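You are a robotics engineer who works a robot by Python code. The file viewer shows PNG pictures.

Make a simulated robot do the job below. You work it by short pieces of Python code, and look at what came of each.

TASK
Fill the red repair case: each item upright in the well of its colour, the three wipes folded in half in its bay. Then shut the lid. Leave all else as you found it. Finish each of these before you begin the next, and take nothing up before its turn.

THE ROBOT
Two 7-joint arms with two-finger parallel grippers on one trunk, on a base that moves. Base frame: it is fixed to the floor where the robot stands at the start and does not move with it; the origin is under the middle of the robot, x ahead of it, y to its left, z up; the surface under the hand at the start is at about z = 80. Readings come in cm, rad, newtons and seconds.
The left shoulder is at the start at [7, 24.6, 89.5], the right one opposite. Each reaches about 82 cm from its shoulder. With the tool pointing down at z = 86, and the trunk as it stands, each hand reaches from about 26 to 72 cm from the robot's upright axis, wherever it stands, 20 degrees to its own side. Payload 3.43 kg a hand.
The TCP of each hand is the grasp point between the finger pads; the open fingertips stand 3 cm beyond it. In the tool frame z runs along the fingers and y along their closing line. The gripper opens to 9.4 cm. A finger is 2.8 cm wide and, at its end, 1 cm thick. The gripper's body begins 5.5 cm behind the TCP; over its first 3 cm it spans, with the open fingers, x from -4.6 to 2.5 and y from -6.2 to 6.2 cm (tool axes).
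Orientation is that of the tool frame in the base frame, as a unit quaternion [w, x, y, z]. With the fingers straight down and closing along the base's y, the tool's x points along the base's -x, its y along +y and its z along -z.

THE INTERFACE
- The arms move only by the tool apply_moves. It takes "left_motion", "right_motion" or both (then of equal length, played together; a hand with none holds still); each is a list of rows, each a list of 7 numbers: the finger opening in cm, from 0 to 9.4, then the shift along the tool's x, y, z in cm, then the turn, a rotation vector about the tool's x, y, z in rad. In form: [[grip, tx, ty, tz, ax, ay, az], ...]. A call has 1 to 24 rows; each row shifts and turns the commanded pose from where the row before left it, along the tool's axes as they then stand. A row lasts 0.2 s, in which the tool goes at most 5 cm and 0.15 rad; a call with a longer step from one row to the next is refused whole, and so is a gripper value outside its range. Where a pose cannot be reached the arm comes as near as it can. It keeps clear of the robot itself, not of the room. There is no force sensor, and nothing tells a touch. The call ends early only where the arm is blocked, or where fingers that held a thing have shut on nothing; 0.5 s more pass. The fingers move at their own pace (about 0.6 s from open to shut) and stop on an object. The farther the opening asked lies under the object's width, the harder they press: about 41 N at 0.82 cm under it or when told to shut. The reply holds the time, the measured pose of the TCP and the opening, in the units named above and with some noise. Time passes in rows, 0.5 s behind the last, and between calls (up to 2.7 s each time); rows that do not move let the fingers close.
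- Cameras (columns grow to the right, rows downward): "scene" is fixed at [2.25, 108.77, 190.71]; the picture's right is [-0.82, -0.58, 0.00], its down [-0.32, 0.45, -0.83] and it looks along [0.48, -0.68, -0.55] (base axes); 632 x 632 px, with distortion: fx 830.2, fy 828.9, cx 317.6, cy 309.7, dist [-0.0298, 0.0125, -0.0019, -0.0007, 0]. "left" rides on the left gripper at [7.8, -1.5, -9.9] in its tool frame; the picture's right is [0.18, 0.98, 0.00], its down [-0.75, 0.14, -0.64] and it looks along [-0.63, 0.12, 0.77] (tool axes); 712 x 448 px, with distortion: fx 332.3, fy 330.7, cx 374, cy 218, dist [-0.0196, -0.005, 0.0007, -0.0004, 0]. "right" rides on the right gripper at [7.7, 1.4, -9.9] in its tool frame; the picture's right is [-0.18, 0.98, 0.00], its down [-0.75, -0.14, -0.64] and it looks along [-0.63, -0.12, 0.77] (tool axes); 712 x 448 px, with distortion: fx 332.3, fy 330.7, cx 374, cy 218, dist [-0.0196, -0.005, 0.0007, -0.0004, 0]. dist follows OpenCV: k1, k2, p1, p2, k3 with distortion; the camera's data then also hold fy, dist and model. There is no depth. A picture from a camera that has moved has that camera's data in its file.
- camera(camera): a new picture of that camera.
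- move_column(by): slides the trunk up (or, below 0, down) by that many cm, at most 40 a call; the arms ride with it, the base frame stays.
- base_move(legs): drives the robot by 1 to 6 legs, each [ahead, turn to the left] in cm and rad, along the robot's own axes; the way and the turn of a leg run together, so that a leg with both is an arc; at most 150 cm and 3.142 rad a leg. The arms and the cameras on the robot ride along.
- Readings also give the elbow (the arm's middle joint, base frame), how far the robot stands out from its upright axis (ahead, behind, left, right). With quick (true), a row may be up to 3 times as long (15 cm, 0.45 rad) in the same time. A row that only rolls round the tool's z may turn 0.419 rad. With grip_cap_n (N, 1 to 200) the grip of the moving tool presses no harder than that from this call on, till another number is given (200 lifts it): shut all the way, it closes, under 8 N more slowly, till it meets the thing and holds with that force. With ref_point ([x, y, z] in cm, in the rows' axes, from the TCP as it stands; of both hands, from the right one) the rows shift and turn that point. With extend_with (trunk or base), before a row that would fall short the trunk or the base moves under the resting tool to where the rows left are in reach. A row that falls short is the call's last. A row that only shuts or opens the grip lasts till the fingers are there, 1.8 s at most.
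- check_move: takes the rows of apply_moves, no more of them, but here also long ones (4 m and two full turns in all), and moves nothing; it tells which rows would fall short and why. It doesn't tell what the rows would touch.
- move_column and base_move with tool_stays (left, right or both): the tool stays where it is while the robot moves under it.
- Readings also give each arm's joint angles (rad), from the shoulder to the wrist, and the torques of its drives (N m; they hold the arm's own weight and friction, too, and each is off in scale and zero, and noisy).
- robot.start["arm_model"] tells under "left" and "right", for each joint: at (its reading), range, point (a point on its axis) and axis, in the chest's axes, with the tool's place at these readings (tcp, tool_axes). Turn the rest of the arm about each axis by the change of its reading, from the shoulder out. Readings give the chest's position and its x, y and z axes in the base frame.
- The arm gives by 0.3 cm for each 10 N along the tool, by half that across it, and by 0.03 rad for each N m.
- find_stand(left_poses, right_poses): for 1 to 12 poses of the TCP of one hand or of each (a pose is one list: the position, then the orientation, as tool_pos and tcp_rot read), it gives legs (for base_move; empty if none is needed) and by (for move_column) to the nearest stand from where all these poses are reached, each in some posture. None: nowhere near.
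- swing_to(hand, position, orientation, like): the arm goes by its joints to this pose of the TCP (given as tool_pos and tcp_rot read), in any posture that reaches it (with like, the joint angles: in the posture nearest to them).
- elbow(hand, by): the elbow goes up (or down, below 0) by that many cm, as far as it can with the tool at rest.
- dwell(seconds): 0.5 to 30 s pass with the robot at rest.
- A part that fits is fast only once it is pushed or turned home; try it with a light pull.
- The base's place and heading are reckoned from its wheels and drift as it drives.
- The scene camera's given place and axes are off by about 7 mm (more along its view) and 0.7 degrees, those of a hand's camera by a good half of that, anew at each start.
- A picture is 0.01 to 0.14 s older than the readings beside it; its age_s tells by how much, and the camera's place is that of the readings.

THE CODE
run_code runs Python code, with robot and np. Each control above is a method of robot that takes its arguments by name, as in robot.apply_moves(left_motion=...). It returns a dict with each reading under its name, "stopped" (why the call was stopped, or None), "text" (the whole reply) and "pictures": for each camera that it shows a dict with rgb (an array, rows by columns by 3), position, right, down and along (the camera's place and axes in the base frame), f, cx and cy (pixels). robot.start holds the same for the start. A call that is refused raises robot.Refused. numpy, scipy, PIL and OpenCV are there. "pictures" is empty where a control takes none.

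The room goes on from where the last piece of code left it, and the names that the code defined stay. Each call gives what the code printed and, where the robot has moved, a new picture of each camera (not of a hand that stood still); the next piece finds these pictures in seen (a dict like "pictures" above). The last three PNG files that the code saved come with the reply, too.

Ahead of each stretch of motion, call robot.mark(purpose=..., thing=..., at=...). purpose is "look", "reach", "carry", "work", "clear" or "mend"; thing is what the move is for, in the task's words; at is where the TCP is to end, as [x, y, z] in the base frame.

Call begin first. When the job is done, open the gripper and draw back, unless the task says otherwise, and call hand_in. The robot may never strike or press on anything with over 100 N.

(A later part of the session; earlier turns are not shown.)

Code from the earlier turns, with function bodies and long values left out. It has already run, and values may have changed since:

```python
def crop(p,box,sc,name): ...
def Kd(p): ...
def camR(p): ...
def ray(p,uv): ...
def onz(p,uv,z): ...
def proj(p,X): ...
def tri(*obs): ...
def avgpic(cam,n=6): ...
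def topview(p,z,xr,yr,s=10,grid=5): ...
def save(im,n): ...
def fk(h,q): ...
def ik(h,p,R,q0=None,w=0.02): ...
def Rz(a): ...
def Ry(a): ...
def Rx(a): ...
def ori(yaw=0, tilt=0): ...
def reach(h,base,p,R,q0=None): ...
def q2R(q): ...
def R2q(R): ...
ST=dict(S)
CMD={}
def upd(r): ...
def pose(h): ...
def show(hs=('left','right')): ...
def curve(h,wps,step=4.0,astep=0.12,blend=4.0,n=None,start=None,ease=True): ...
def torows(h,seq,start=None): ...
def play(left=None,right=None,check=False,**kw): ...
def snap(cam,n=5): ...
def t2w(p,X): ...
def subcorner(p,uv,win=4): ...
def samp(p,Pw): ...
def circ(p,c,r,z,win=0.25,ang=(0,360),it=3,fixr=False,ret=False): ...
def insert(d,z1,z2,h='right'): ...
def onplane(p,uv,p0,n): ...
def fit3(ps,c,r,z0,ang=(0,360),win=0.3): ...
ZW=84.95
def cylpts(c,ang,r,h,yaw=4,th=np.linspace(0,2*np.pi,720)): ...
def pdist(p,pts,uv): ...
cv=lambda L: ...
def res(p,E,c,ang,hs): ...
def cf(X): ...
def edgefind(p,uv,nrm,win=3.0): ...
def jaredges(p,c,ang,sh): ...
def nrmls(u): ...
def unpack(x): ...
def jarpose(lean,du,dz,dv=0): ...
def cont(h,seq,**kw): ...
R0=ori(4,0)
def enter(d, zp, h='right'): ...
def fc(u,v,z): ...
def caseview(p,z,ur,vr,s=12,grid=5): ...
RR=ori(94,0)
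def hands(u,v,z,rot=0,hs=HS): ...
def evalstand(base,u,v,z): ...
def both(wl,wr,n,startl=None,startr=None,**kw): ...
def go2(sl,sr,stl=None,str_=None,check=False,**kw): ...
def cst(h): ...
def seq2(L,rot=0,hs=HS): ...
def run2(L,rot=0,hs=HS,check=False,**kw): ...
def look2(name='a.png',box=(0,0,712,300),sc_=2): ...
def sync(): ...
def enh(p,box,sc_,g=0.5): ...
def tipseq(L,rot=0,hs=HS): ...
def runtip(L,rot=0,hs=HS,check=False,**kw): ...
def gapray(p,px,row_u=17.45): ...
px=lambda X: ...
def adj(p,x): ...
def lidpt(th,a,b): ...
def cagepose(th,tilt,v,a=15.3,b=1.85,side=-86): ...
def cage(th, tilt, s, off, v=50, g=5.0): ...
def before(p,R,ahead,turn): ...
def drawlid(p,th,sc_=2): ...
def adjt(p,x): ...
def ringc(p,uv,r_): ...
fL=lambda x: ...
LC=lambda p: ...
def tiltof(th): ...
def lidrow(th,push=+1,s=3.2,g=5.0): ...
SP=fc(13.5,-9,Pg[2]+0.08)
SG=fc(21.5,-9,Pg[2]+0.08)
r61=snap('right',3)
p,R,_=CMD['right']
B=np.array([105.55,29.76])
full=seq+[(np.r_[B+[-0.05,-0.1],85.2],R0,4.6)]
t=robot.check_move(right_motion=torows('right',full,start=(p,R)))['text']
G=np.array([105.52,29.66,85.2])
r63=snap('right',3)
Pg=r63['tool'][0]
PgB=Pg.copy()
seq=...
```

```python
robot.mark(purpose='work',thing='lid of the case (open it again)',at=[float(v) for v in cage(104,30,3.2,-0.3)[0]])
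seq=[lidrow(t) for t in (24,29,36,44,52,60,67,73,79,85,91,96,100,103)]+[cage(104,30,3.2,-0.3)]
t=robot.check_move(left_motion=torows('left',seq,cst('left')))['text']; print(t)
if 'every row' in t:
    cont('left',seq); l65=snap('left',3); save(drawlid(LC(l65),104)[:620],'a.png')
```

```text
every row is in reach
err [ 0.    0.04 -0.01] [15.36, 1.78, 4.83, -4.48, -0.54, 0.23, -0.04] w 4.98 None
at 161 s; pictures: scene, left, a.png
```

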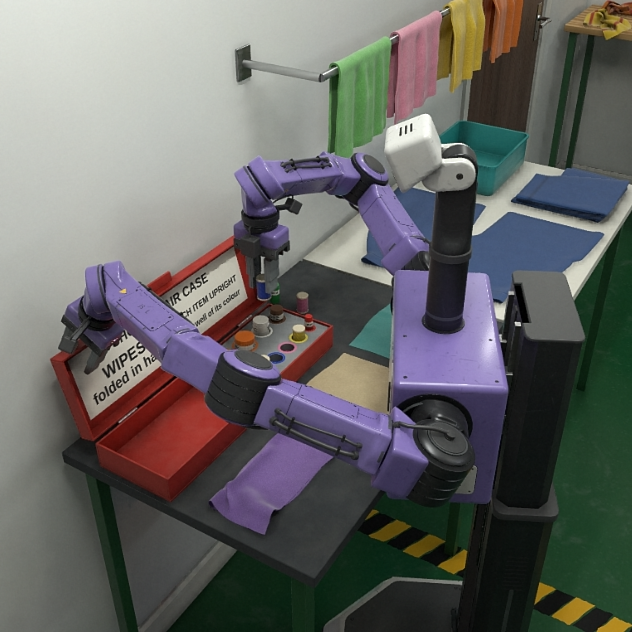

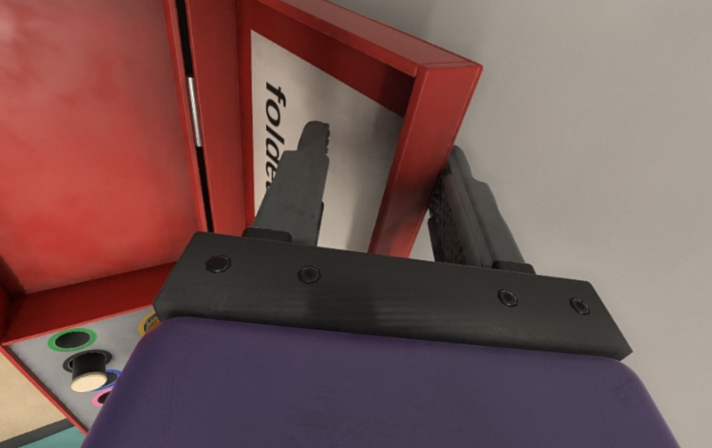

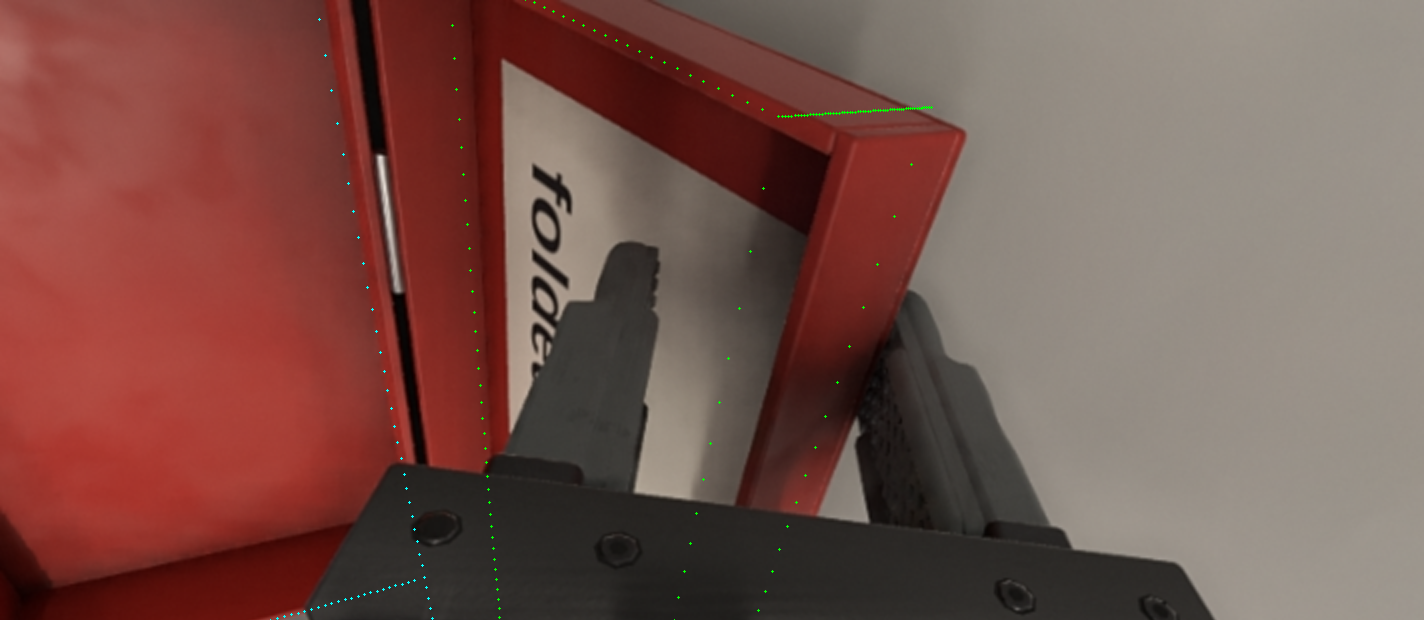

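```python
robot.mark(purpose='carry',thing='blue item (spool)',at=[90.2,-0.95,88.4])
sl=curve('left',[cage(104,30,1.5,0.1),cage(104,30,-3,0.1),(fc(0,53,104),ori(-86,10),3.0)],step=3.5,blend=2.5,start=cst('left'))
sr=curve('right',[(fc(4.5,16.5,97),RR,0)],n=len(sl))
if go2(sl,sr,cst('left'),None,check=True):
    go2(sl,sr,cst('left'),None)
    r=robot.base_move(legs=[[0,-0.32]],tool_stays='both'); upd(r); sync(); show(); print(r['stopped'])
    l66=snap('left',4); r66=snap('right',6); s66=snap('scene',4)
    save(caseview(r66,ZW,(-3,20),(2,32),36,1),'a.png'); save(caseview(LC(l66),85.8,(-3,24),(20,60),28,1),'b.png')
```

```text
every row is in reach
left at [ -0.    53.03 104.06] err [-0.    0.03  0.06] [ 0.27 -0.3  -0.07] w 2.98 tq [11.76, -0.65, 5.97, -4.73, 0.08, 0.07, -0.11]
right at [ 4.51 16.49 97.02] err [ 0.01 -0.01  0.02] [ 0.08  0.08 -0.11] w 2.69 tq [9.25, -3.1, 6.84, -1.01, -0.14, 0.02, 0.01]
left [ 82.82  36.07 103.98] z-axis [ 0.02 -0.17 -0.98] y-axis [1.   0.07 0.01] w 2.98 q [ 2.41  1.06  1.06  1.94 -0.39 -1.89 -0.3 ] elb [53.4, 55.5, 118.3]
right [90.17 -0.05 97.01] z-axis [-0.  0. -1.] y-axis [-1.   -0.07 -0.  ] w 2.69 q [ 1.83  0.81  1.55  2.   -0.66 -2.03  0.45] elb [82.1, -32.5, 112.6]
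t 166.9 stopped None chest [45.13, 4.04, 106.93] base [44.77, 4.05, 0.212] out [49.0, 27.0, 56.0, 50.0]
None
at 167 s; pictures: scene, right, left, a.png, b.png
```

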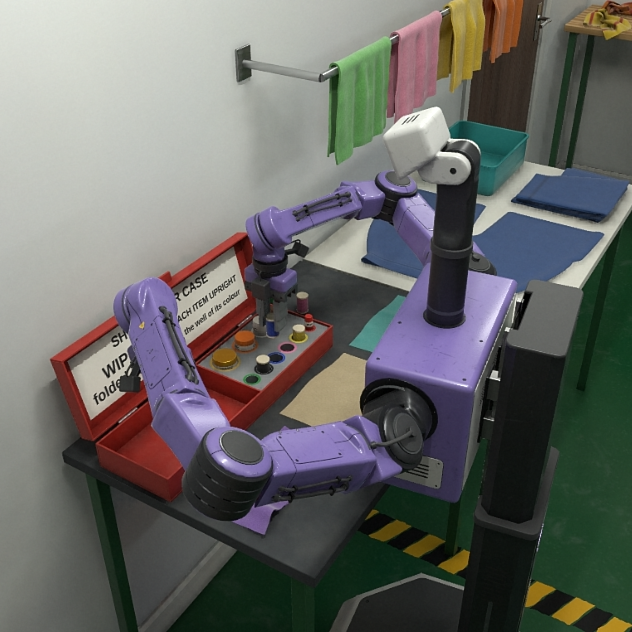

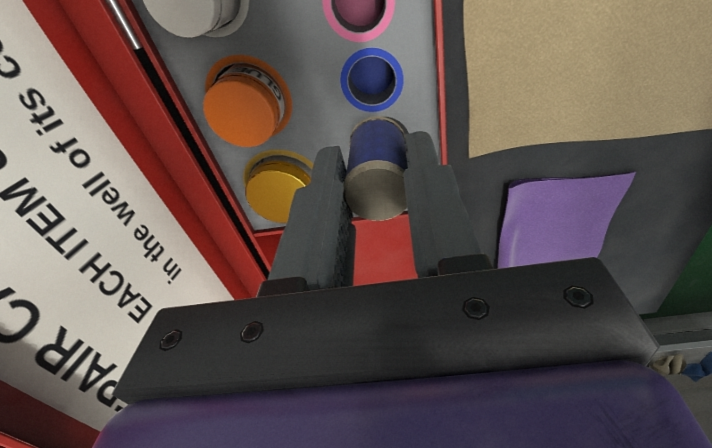

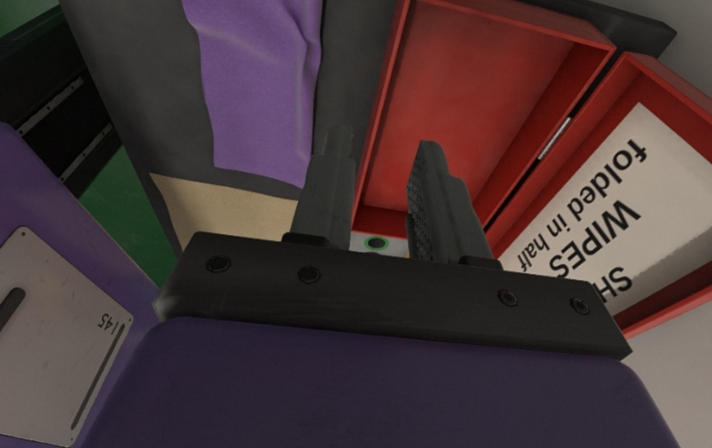

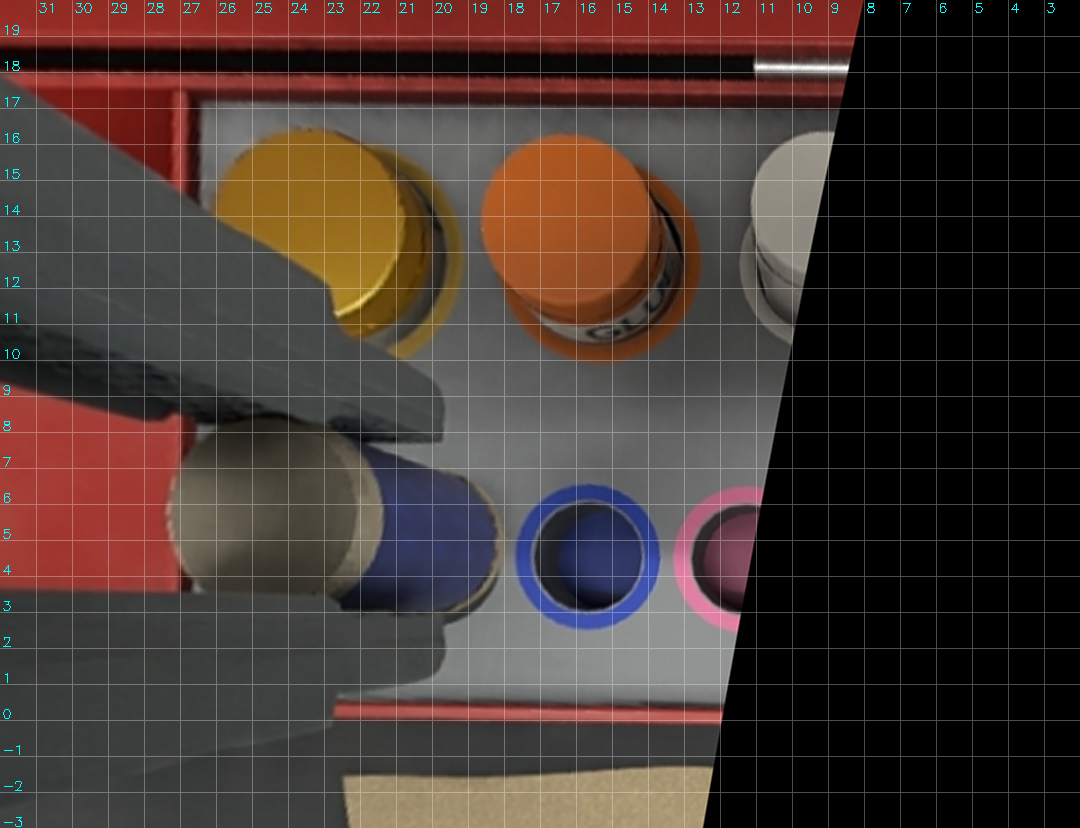

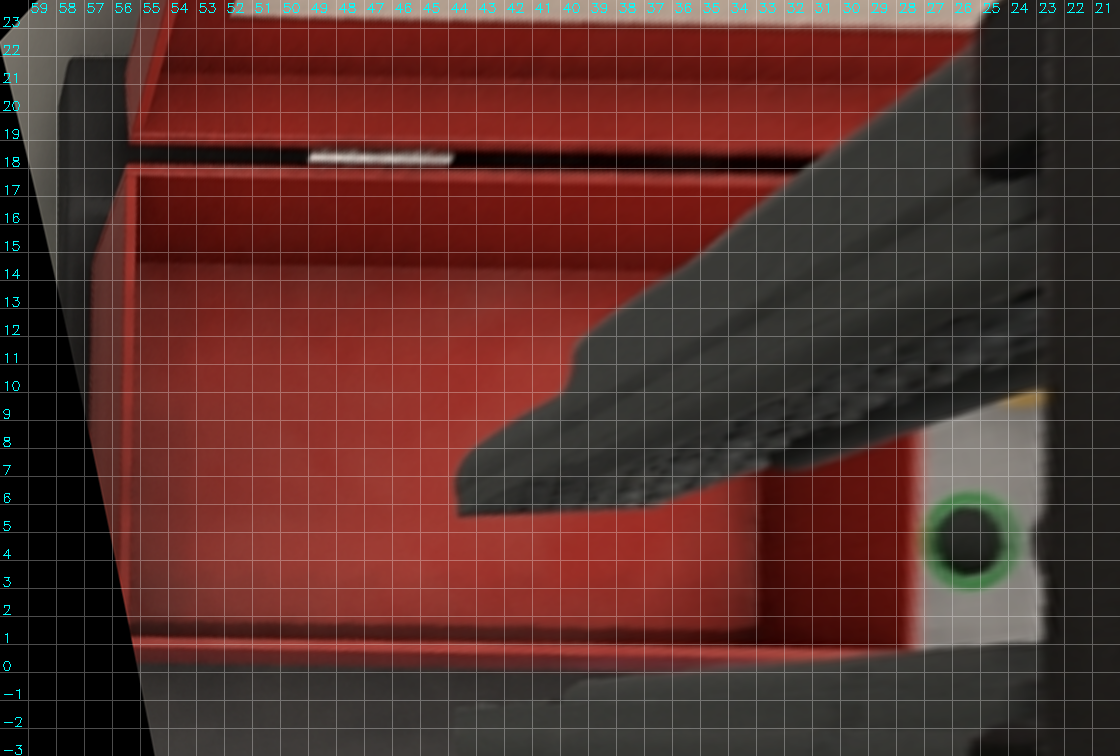

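```python
fw=-RR[:2,0]
def held(p,zp,ztop,rt,rf):
    P=p['tool'][0]
    return circ(p,P[:2],rt,P[2]-(zp-ztop),0.25,ang=(34,154)),circ(p,P[:2]+0.1*fw,rf,P[2]-(zp-79.65),0.25,ang=(214,334))
w=circ(r66,fc(4.5,15.7,0),2.02,ZW,0.3); t_,f_=held(r66,PgB[2],84.2,1.39,1.42); P=r66['tool'][0]; print(w,t_,f_,P)
W=P[:2]+w[:2]+0.06*fw-t_[:2]
r=play(right=curve('right',[((W[0],W[1],93),RR,0),((W[0],W[1],PgB[2]+5.9),RR,0)],step=2.6,blend=1.5))
r67=snap('right',8)
def report(p,W,rw,zp,ztop,rt,rf):
    w=circ(p,W,rw,ZW,0.25,ang=(194,354)); wi=circ(p,W,rw-0.5,ZW,0.15,ang=(219,329)); t_,f_=held(p,zp,ztop,rt,rf)
    lat=np.array([-fw[1],fw[0]])
    print('well',w,'inner',wi,'top',t_,'foot',f_)
    print('top-well (fw,lat)',np.array([(t_-w)[:2]@fw,(t_-w)[:2]@lat]),'foot-well',np.array([(f_-w)[:2]@fw,(f_-w)[:2]@lat]))
    crop(p,(300,55,450,255),4.5,'a.png'); return w,t_,f_
w,t_,f_=report(r67,w[:2],2.02,PgB[2],84.2,1.39,1.42)
```

```text
[90.21 -1.12  2.01  0.01 72.  ] [90.08 -0.22  1.49  0.01 61.  ] [89.99  0.21  1.57  0.02 71.  ] [90.17 -0.05 97.01]
right err [-0.03 -0.03  0.06] [0.16 0.01 0.21] w 2.69
well [90.21 -1.06  2.02  0.01 72.  ] inner [90.2  -1.07  1.51  0.01 72.  ] top [90.15 -1.04  1.39  0.01 67.  ] foot [90.13 -0.95  1.43  0.01 72.  ]
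top-well (fw,lat) [0.03 0.06] foot-well [0.11 0.07]
at 168 s; pictures: scene, right, a.png
```

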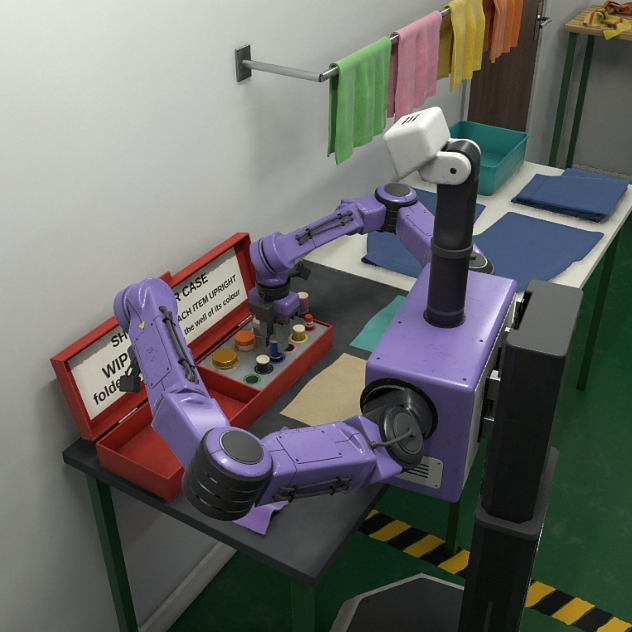

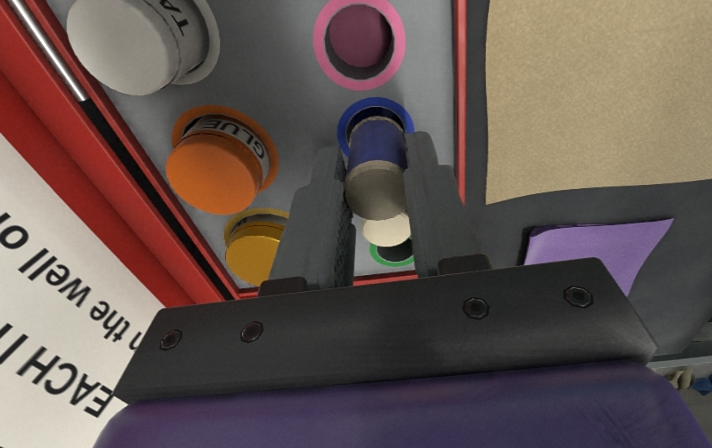

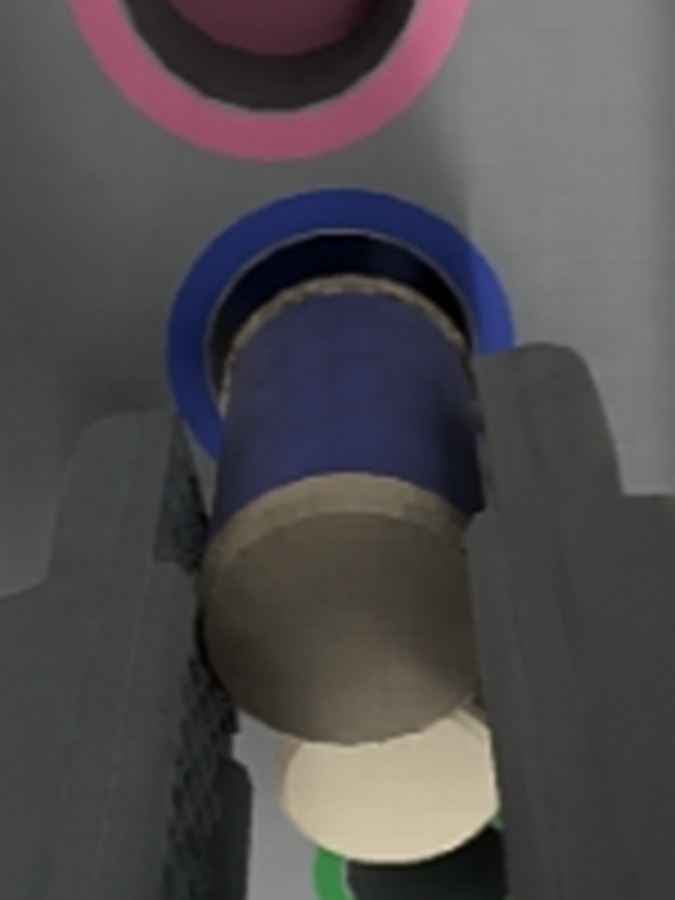

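```python
lat=np.array([-fw[1],fw[0]])
mk,e=enter(0.02*fw-0.065*lat,PgB[2]); print(e)
r68=snap('right',4); crop(r68,(300,55,450,255),4.5,'a.png')
```

```text
err [-0.01 -0.02 -0.  ] [13.51, 0.05, 8.28, -0.17, -0.2, 0.0, -0.04] w 2.69 None
[ 0.02  0.02 -0.06]
at 169 s; pictures: scene, right, a.png
```

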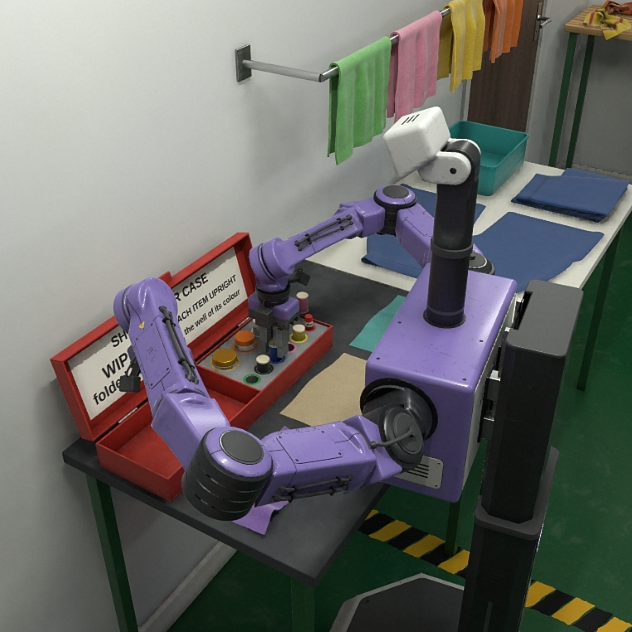

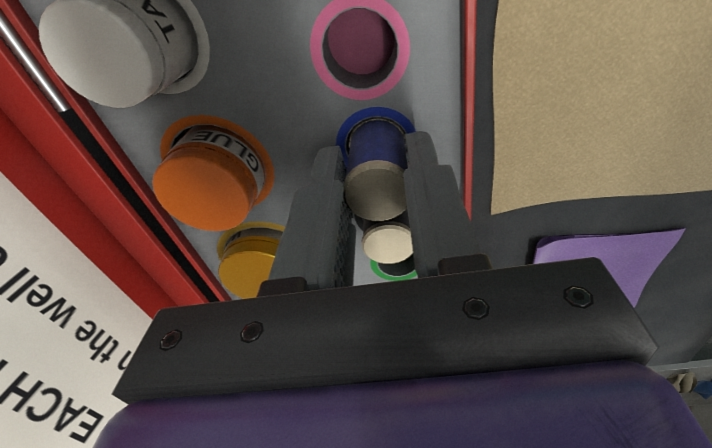

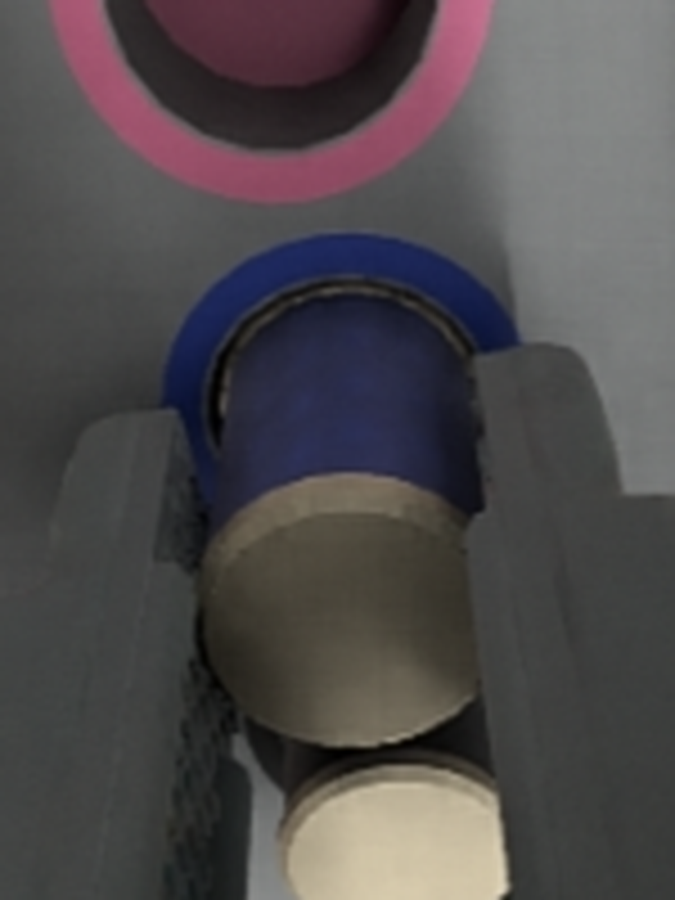

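```python
def home_and_next(zp,gopen,thing,nxt_thing,wps,gat):
    e=cont('right',[mk(zp+4.1),mk(zp+3.55),mk(zp+3.35)])
    if abs(e[2])>0.3: print('not home'); return False
    p,R,_=CMD['right']
    robot.mark(purpose='clear',thing=thing,at=[float(p[0]),float(p[1]),94])
    cont('right',[(p,R,gopen)])
    if wps is None: return True
    robot.mark(purpose='reach',thing=nxt_thing,at=[float(v) for v in gat])
    seq=curve('right',[(p+[0,0,5.5],R,gopen)]+wps,step=4,blend=2.2,start=(p,R))
    t=robot.check_move(right_motion=torows('right',seq,start=(p,R)))['text']; print(t,len(seq))
    if 'every row' not in t: return False
    cont('right',seq); show(['right']); return True
if home_and_next(PgB[2],3.5,'blue item (spool)','pink item (spool)',[(fc(9,-5,93.5),RR,4.6),(fc(13.5,-9.2,91),RR,4.6),(fc(13.5,-9.2,89),RR,4.6)],SP):
    r69=snap('right',6); o=circ(r69,SP[:2],1.4,84.2,0.5); print(o,SP,'green',circ(r69,SG[:2],1.1,84.45,0.3))
```

```text
err [0.02 0.   0.01] [13.43, -0.8, 8.0, 0.23, -0.19, 0.03, -0.1] w 2.69 None
err [ 0.03  0.01 -0.02] [13.39, -0.87, 8.33, 0.02, -0.12, -0.04, -0.12] w 3.47 None
every row is in reach 10
err [ 0.   -0.07  0.03] [11.82, -0.12, 8.95, 0.73, -0.26, 0.07, -0.1] w 4.58 None
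right [100.88 -25.4   89.03] z-axis [-0.  0. -1.] y-axis [-1.   -0.07  0.  ] w 4.58 q [ 1.61  1.33  1.56  1.77 -0.92 -1.94 -0.36] elb [72.5, -43.3, 107.2]
t 173.4 stopped None chest [45.12, 4.03, 106.88] base [44.77, 4.05, 0.21] out [54.0, 27.0, 56.0, 58.0]
[100.76 -25.19   1.4    0.01  64.  ] [100.86 -25.13  85.28] green [108.84 -24.52   1.11   0.01  68.  ]
at 173 s; pictures: scene, right
```

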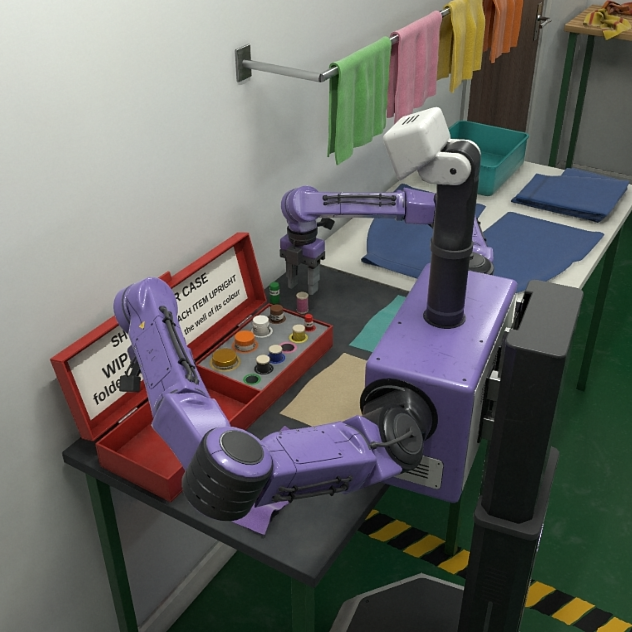

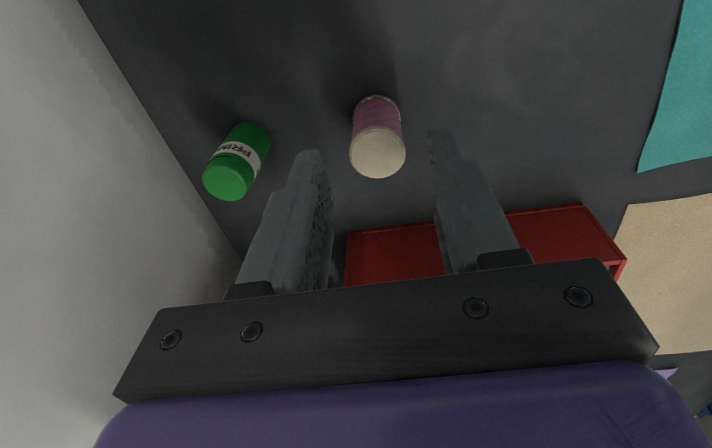

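```python
import inspect
p=snap('right',6)
print(pose('right'))
print(circ(p,(100.76,-25.19),1.4,84.2,0.3))
save(p['rgb'],'a.png') if 'save' in globals() else None
s=snap('scene',4); save(s['rgb'],'b.png')
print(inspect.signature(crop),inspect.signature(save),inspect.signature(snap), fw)
```

```text
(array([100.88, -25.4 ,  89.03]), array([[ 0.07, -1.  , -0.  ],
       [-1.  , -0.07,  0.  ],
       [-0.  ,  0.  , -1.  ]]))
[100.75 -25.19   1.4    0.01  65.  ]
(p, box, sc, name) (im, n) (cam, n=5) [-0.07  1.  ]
at 173 s; pictures: a.png, b.png
```

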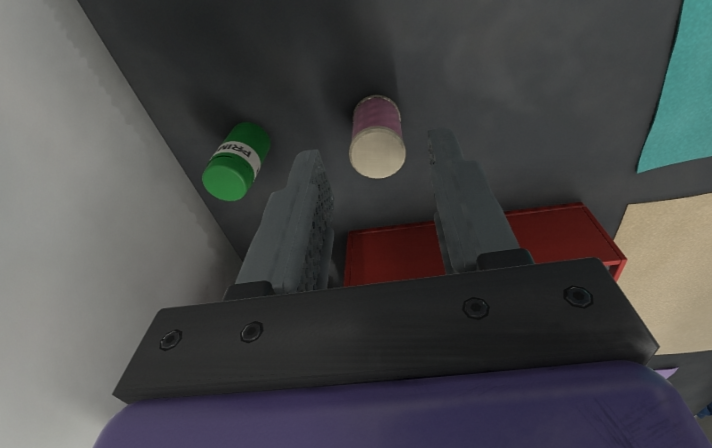

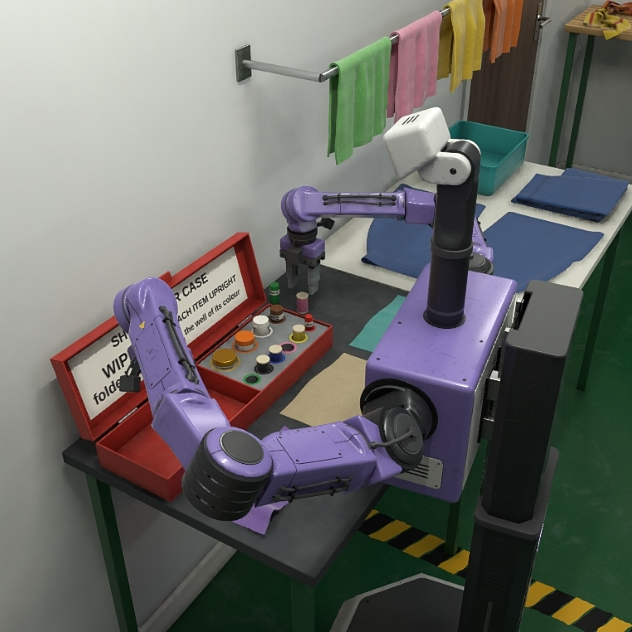

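```python
robot.mark(purpose='reach',thing='pink spool',at=[100.83,-25.25,85.2])
tgt=np.array([100.83,-25.19,85.2])
seq=[(np.array([100.85,-25.25,87.4]),RR,4.6),(np.array([100.83,-25.2,85.8]),RR,4.6),(tgt,RR,4.6),(tgt,RR,0.0)]
cont('right',seq,grip_cap_n=18)
print(pose('right'))
p=snap('right',6); crop(p,(300,55,450,255),4.5,'a.png')
```

```text
err [ 0.04 -0.05 -0.01] [11.44, -0.2, 8.57, 0.04, -0.21, 0.08, -0.03] w 2.69 None
(array([100.87, -25.24,  85.19]), array([[ 0.07, -1.  , -0.  ],
       [-1.  , -0.07,  0.  ],
       [-0.  ,  0.  , -1.  ]]))
at 176 s; pictures: scene, right, a.png
```

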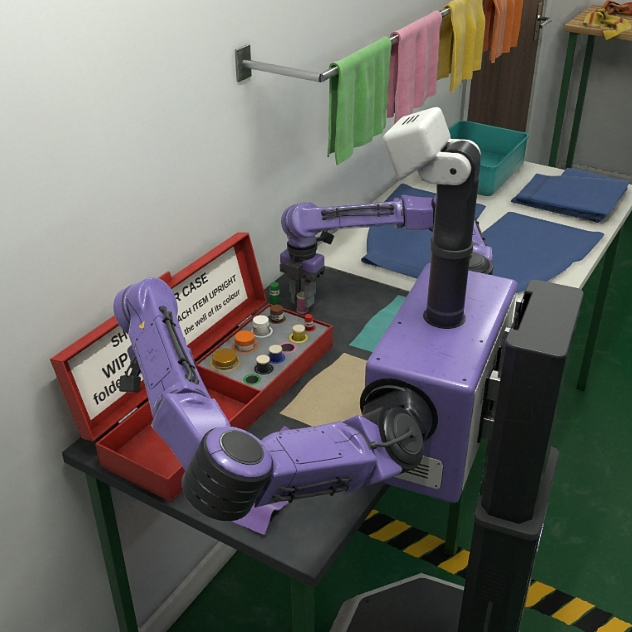

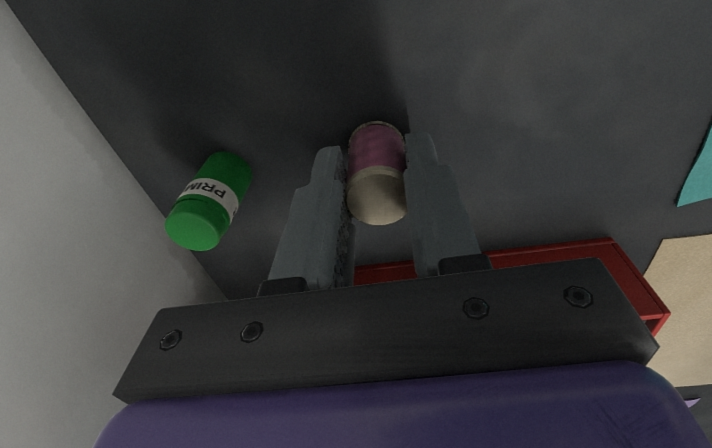

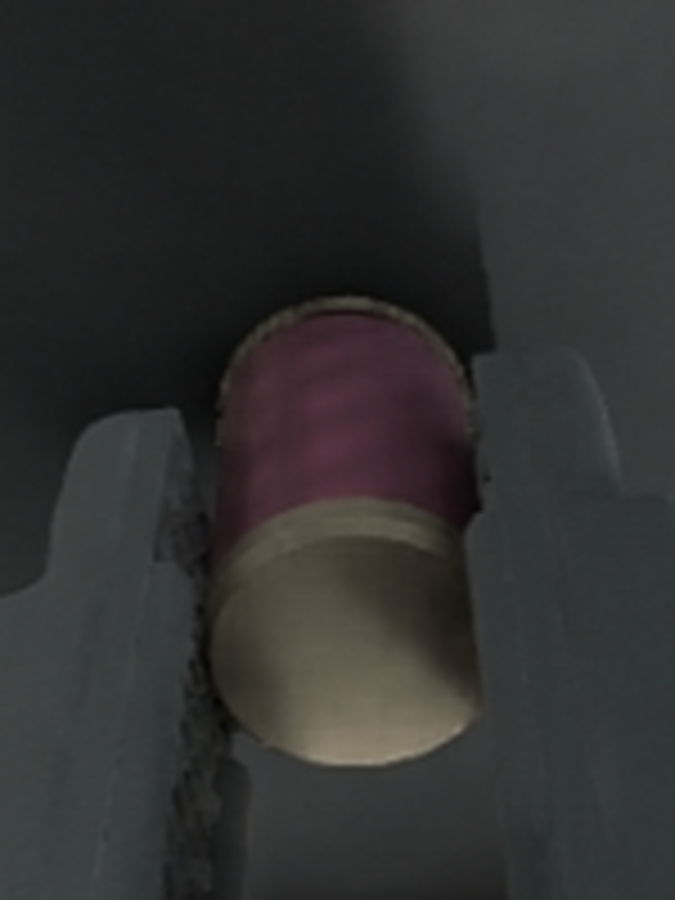

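```python
zp=85.2
W=np.array([90.55,-5.55])
robot.mark(purpose='carry',thing='pink spool',at=[90.55,-5.55,zp+3.35])
c=cst('right')
seq=curve('right',[(c[0]+[0,0,4.5],RR,0.0),(fc(6.5,-5.0,95.2),RR,0.0),(np.r_[W,95.2],RR,0.0),(np.r_[W,zp+5.9],RR,0.0)],step=4,blend=2.0,start=c)
print(len(seq)); print(np.array([cf(s[0]) for s in seq]))
print(robot.check_move(right_motion=torows('right',seq,start=c))['text'])
```

```text
10
[[13.46 -9.06 87.41]
 [12.25 -8.35 90.65]
 [ 9.63 -6.82 92.73]
 [ 7.08 -5.11 94.72]
 [ 6.11 -1.69 95.2 ]
 [ 5.68  1.96 95.2 ]
 [ 5.24  5.62 95.2 ]
 [ 4.81  9.27 95.2 ]
 [ 4.58 11.25 92.76]
 [ 4.58 11.25 91.1 ]]
every row is in reach
at 176 s; pictures: scene
```

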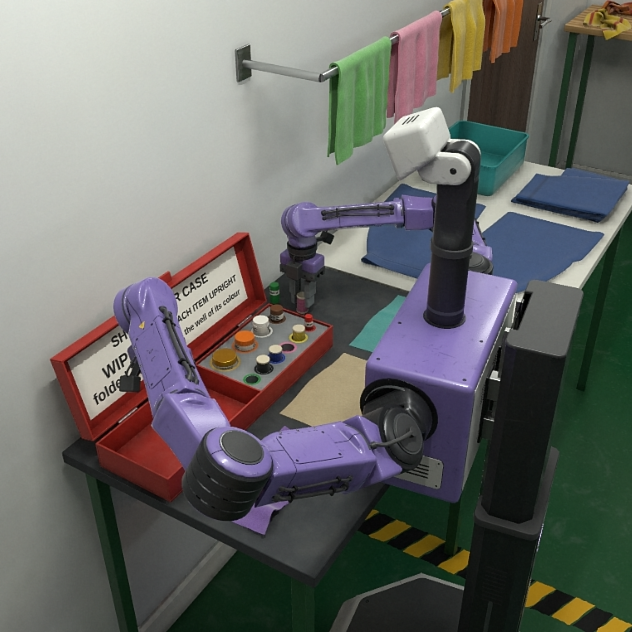

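```python
cont('right',seq)
p=snap('right',8)
w,t_,f_=report(p,W,2.02,zp,84.2,1.4,1.4)
print(pose('right'))
```

```text
err [ 0.04 -0.05 -0.01] [12.66, -0.19, 8.18, -0.05, -0.19, 0.03, -0.06] w 2.69 None
well [90.43 -5.46  2.02  0.01 61.  ] inner [90.42 -5.44  1.55  0.01 72.  ] top [90.48 -5.41  1.34  0.01 67.  ] foot [90.51 -5.39  1.45  0.01 70.  ]
top-well (fw,lat) [ 0.04 -0.05] foot-well [ 0.06 -0.09]
(array([90.59, -5.6 , 91.09]), array([[ 0.07, -1.  , -0.  ],
       [-1.  , -0.07,  0.  ],
       [-0.  ,  0.  , -1.  ]]))
at 178 s; pictures: scene, right, a.png
```

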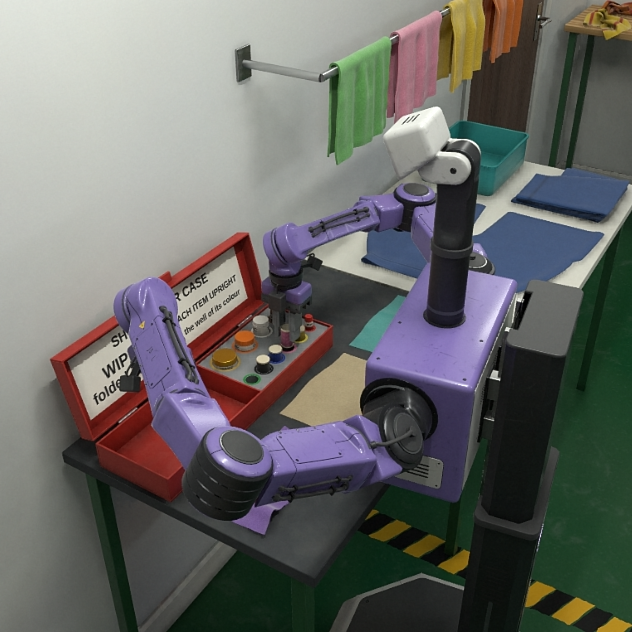

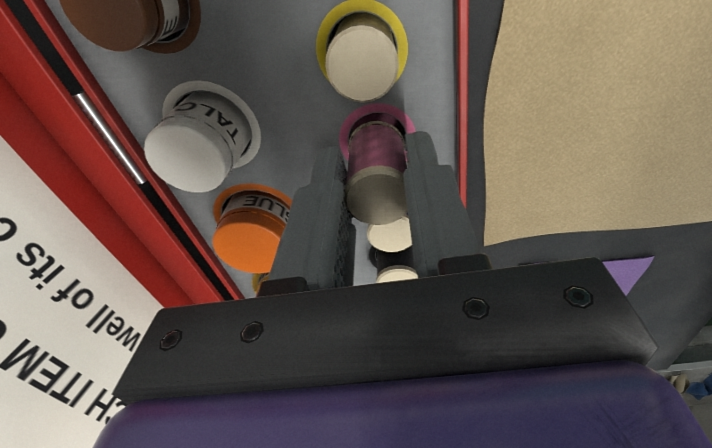

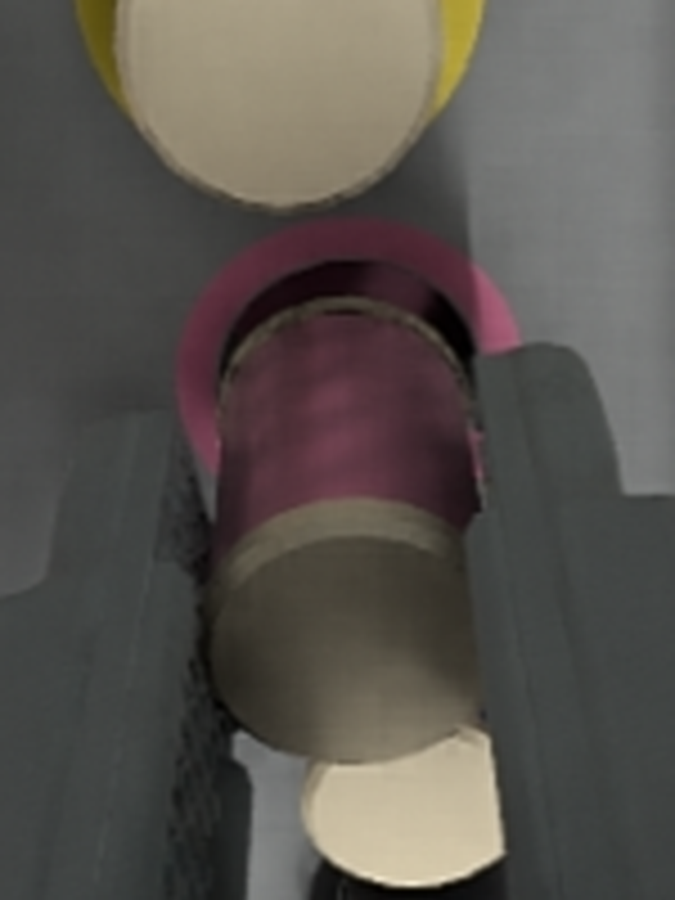

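```python
mk,e=enter(0.05*fw+0.07*lat,zp)
p=snap('right',6); crop(p,(300,55,450,255),4.5,'a.png'); print(e,held(p,zp,84.2,1.4,1.4),pose('right'))
```

```text
err [ 0.01 -0.04  0.03] [12.45, -0.42, 7.78, -0.35, -0.23, 0.08, -0.09] w 2.69 None
[-0.03  0.01  0.04] (array([90.33, -5.38,  1.36,  0.01, 66.  ]), array([90.56, -5.29,  1.42,  0.03, 56.  ])) (array([90.49, -5.55, 89.94]), array([[ 0.07, -1.  , -0.  ],
       [-1.  , -0.07,  0.  ],
       [-0.  ,  0.  , -1.  ]]))
at 180 s; pictures: scene, right, a.png
```

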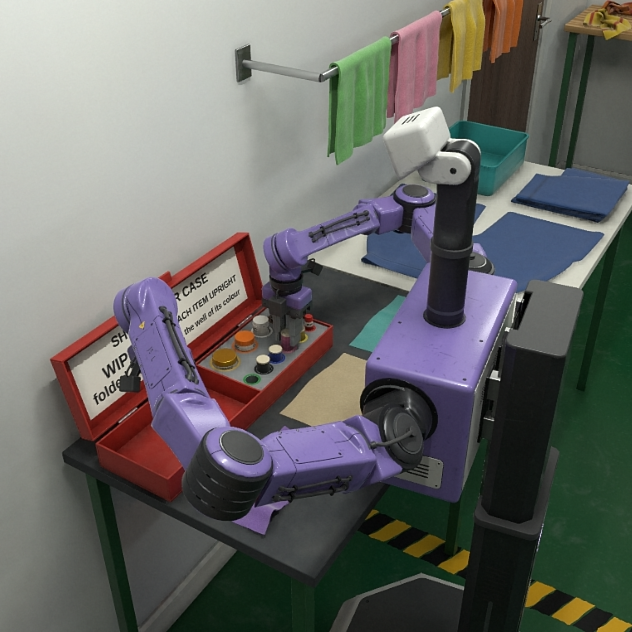

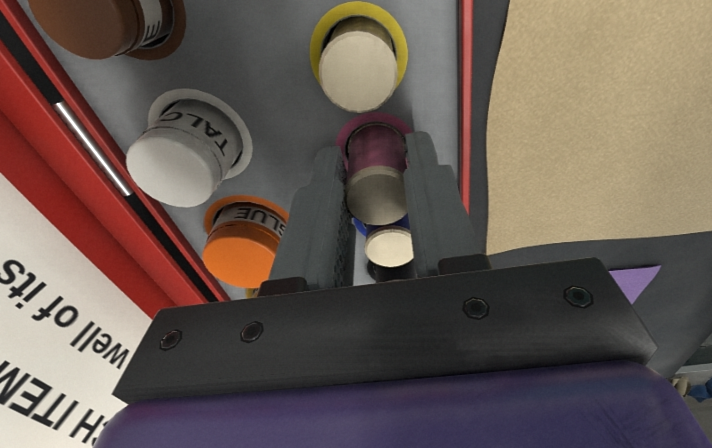

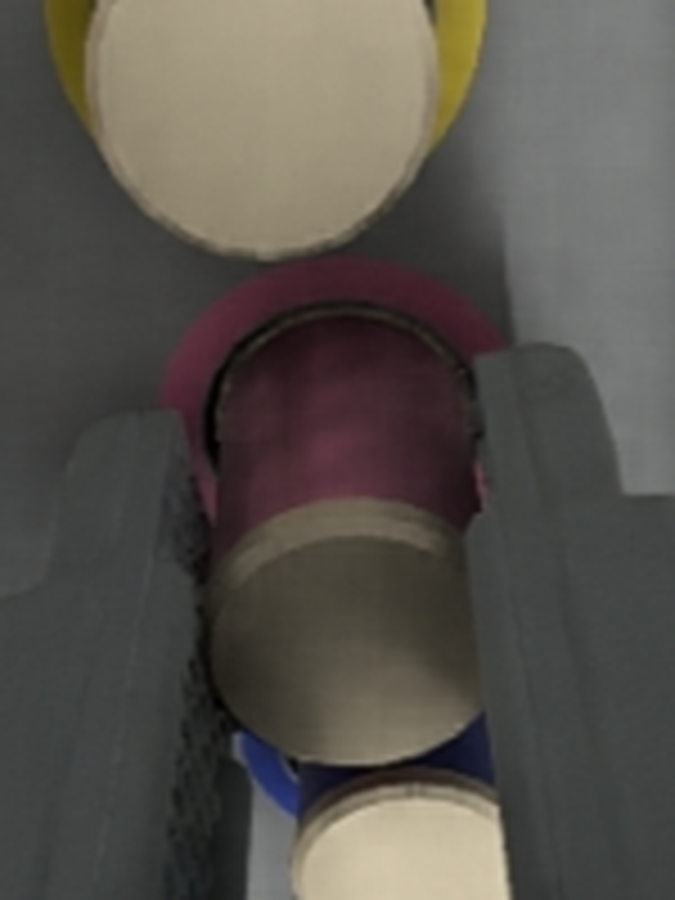

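```python
G=np.array([108.90,-24.55])
print(cf(np.r_[G,84]))
ok=home_and_next(zp,4.0,'pink spool','green bottle',[(fc(6.0,-3.5,94.0),RR,4.2),(fc(9.5,-9.0,92.0),RR,4.2),(np.r_[G,89.6],RR,4.2),(np.r_[G,88.6],RR,4.2)],[108.9,-24.55,84.7])
print(ok)
p=snap('right',6); print(circ(p,(108.84,-24.52),1.11,84.45,0.3)); crop(p,(300,55,450,255),4.5,'a.png')
```

```text
[21.56 -8.99 84.  ]
err [ 0.05 -0.02  0.02] [12.39, -0.28, 7.98, 1.06, -0.17, 0.1, -0.08] w 2.69 None
err [ 0.06 -0.02  0.  ] [12.44, -1.03, 7.79, -0.27, -0.13, 0.06, -0.04] w 3.98 None
every row is in reach 11
err [-0.06 -0.09 -0.03] [14.89, -0.12, 8.01, 0.43, -0.26, 0.07, 0.0] w 4.29 None
right [108.84 -24.64  88.57] z-axis [-0.  0. -1.] y-axis [-1.   -0.07  0.  ] w 4.29 q [ 1.6   1.07  1.55  1.37 -0.93 -1.92 -0.51] elb [78.3, -38.5, 107.3]
t 184.0 stopped None chest [45.1, 4.03, 106.93] base [44.77, 4.05, 0.21] out [62.0, 27.0, 56.0, 55.0]
True
[108.73 -24.48   1.08   0.02  64.  ]
at 184 s; pictures: scene, right, a.png
```

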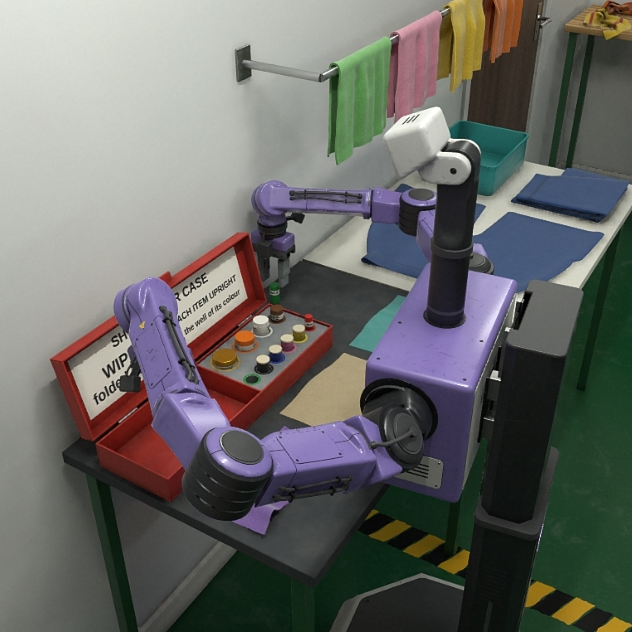

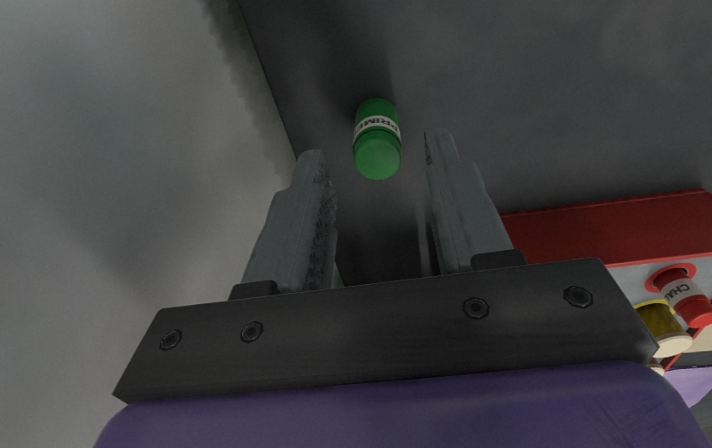

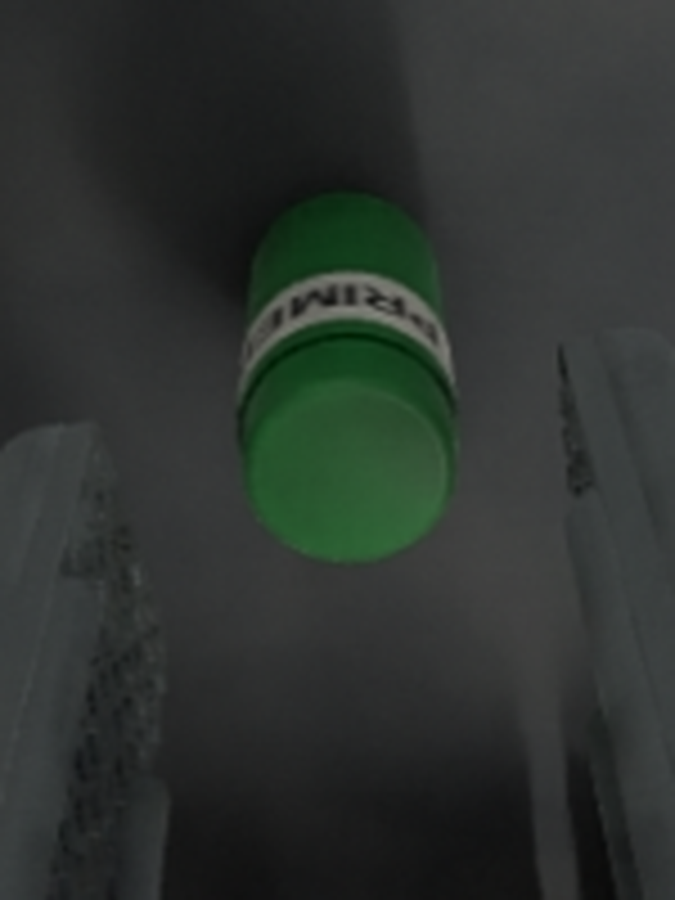

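```python
zp=84.7
g=np.array([108.88,-24.47])
cont('right',[(np.r_[g,86.9],RR,4.2),(np.r_[g,85.3],RR,4.2),(np.r_[g,zp],RR,4.2),(np.r_[g,zp],RR,0.0)],grip_cap_n=22)
print(pose('right'))
p=snap('right',6); crop(p,(300,55,450,255),4.5,'b.png')
W=np.array([89.85,7.4])
c=cst('right')
seq=curve('right',[(c[0]+[0,0,3.5],RR,0.0),(fc(9.5,-8.6,91.5),RR,0.0),(fc(5.5,-4.0,95.0),RR,0.0),(np.r_[W,95.0],RR,0.0),(np.r_[W,zp+5.9],RR,0.0)],step=4.4,blend=2.2,start=c)
print(len(seq)); print(np.array([cf(s[0]) for s in seq]))
print(robot.check_move(right_motion=torows('right',seq,start=c))['text'])
```

```text
err [ 0.   -0.07  0.04] [15.16, -0.32, 8.27, 0.29, -0.18, 0.07, -0.09] w 2.27 None
(array([108.88, -24.54,  84.74]), array([[ 0.07, -1.  , -0.  ],
       [-1.  , -0.07,  0.  ],
       [-0.  ,  0.  , -1.  ]]))
14
[[21.44 -8.9  87.16]
 [18.05 -8.82 89.16]
 [14.08 -8.72 90.25]
 [10.15 -8.42 91.43]
 [ 7.38 -6.16 93.36]
 [ 5.56 -2.91 94.92]
 [ 5.37  1.2  95.  ]
 [ 5.26  5.32 95.  ]
 [ 5.16  9.44 95.  ]
 [ 5.05 13.56 95.  ]
 [ 4.95 17.69 95.  ]
 [ 4.84 21.81 95.  ]
 [ 4.78 24.22 92.46]
 [ 4.78 24.22 90.6 ]]
every row is in reach
at 186 s; pictures: scene, right, b.png
```

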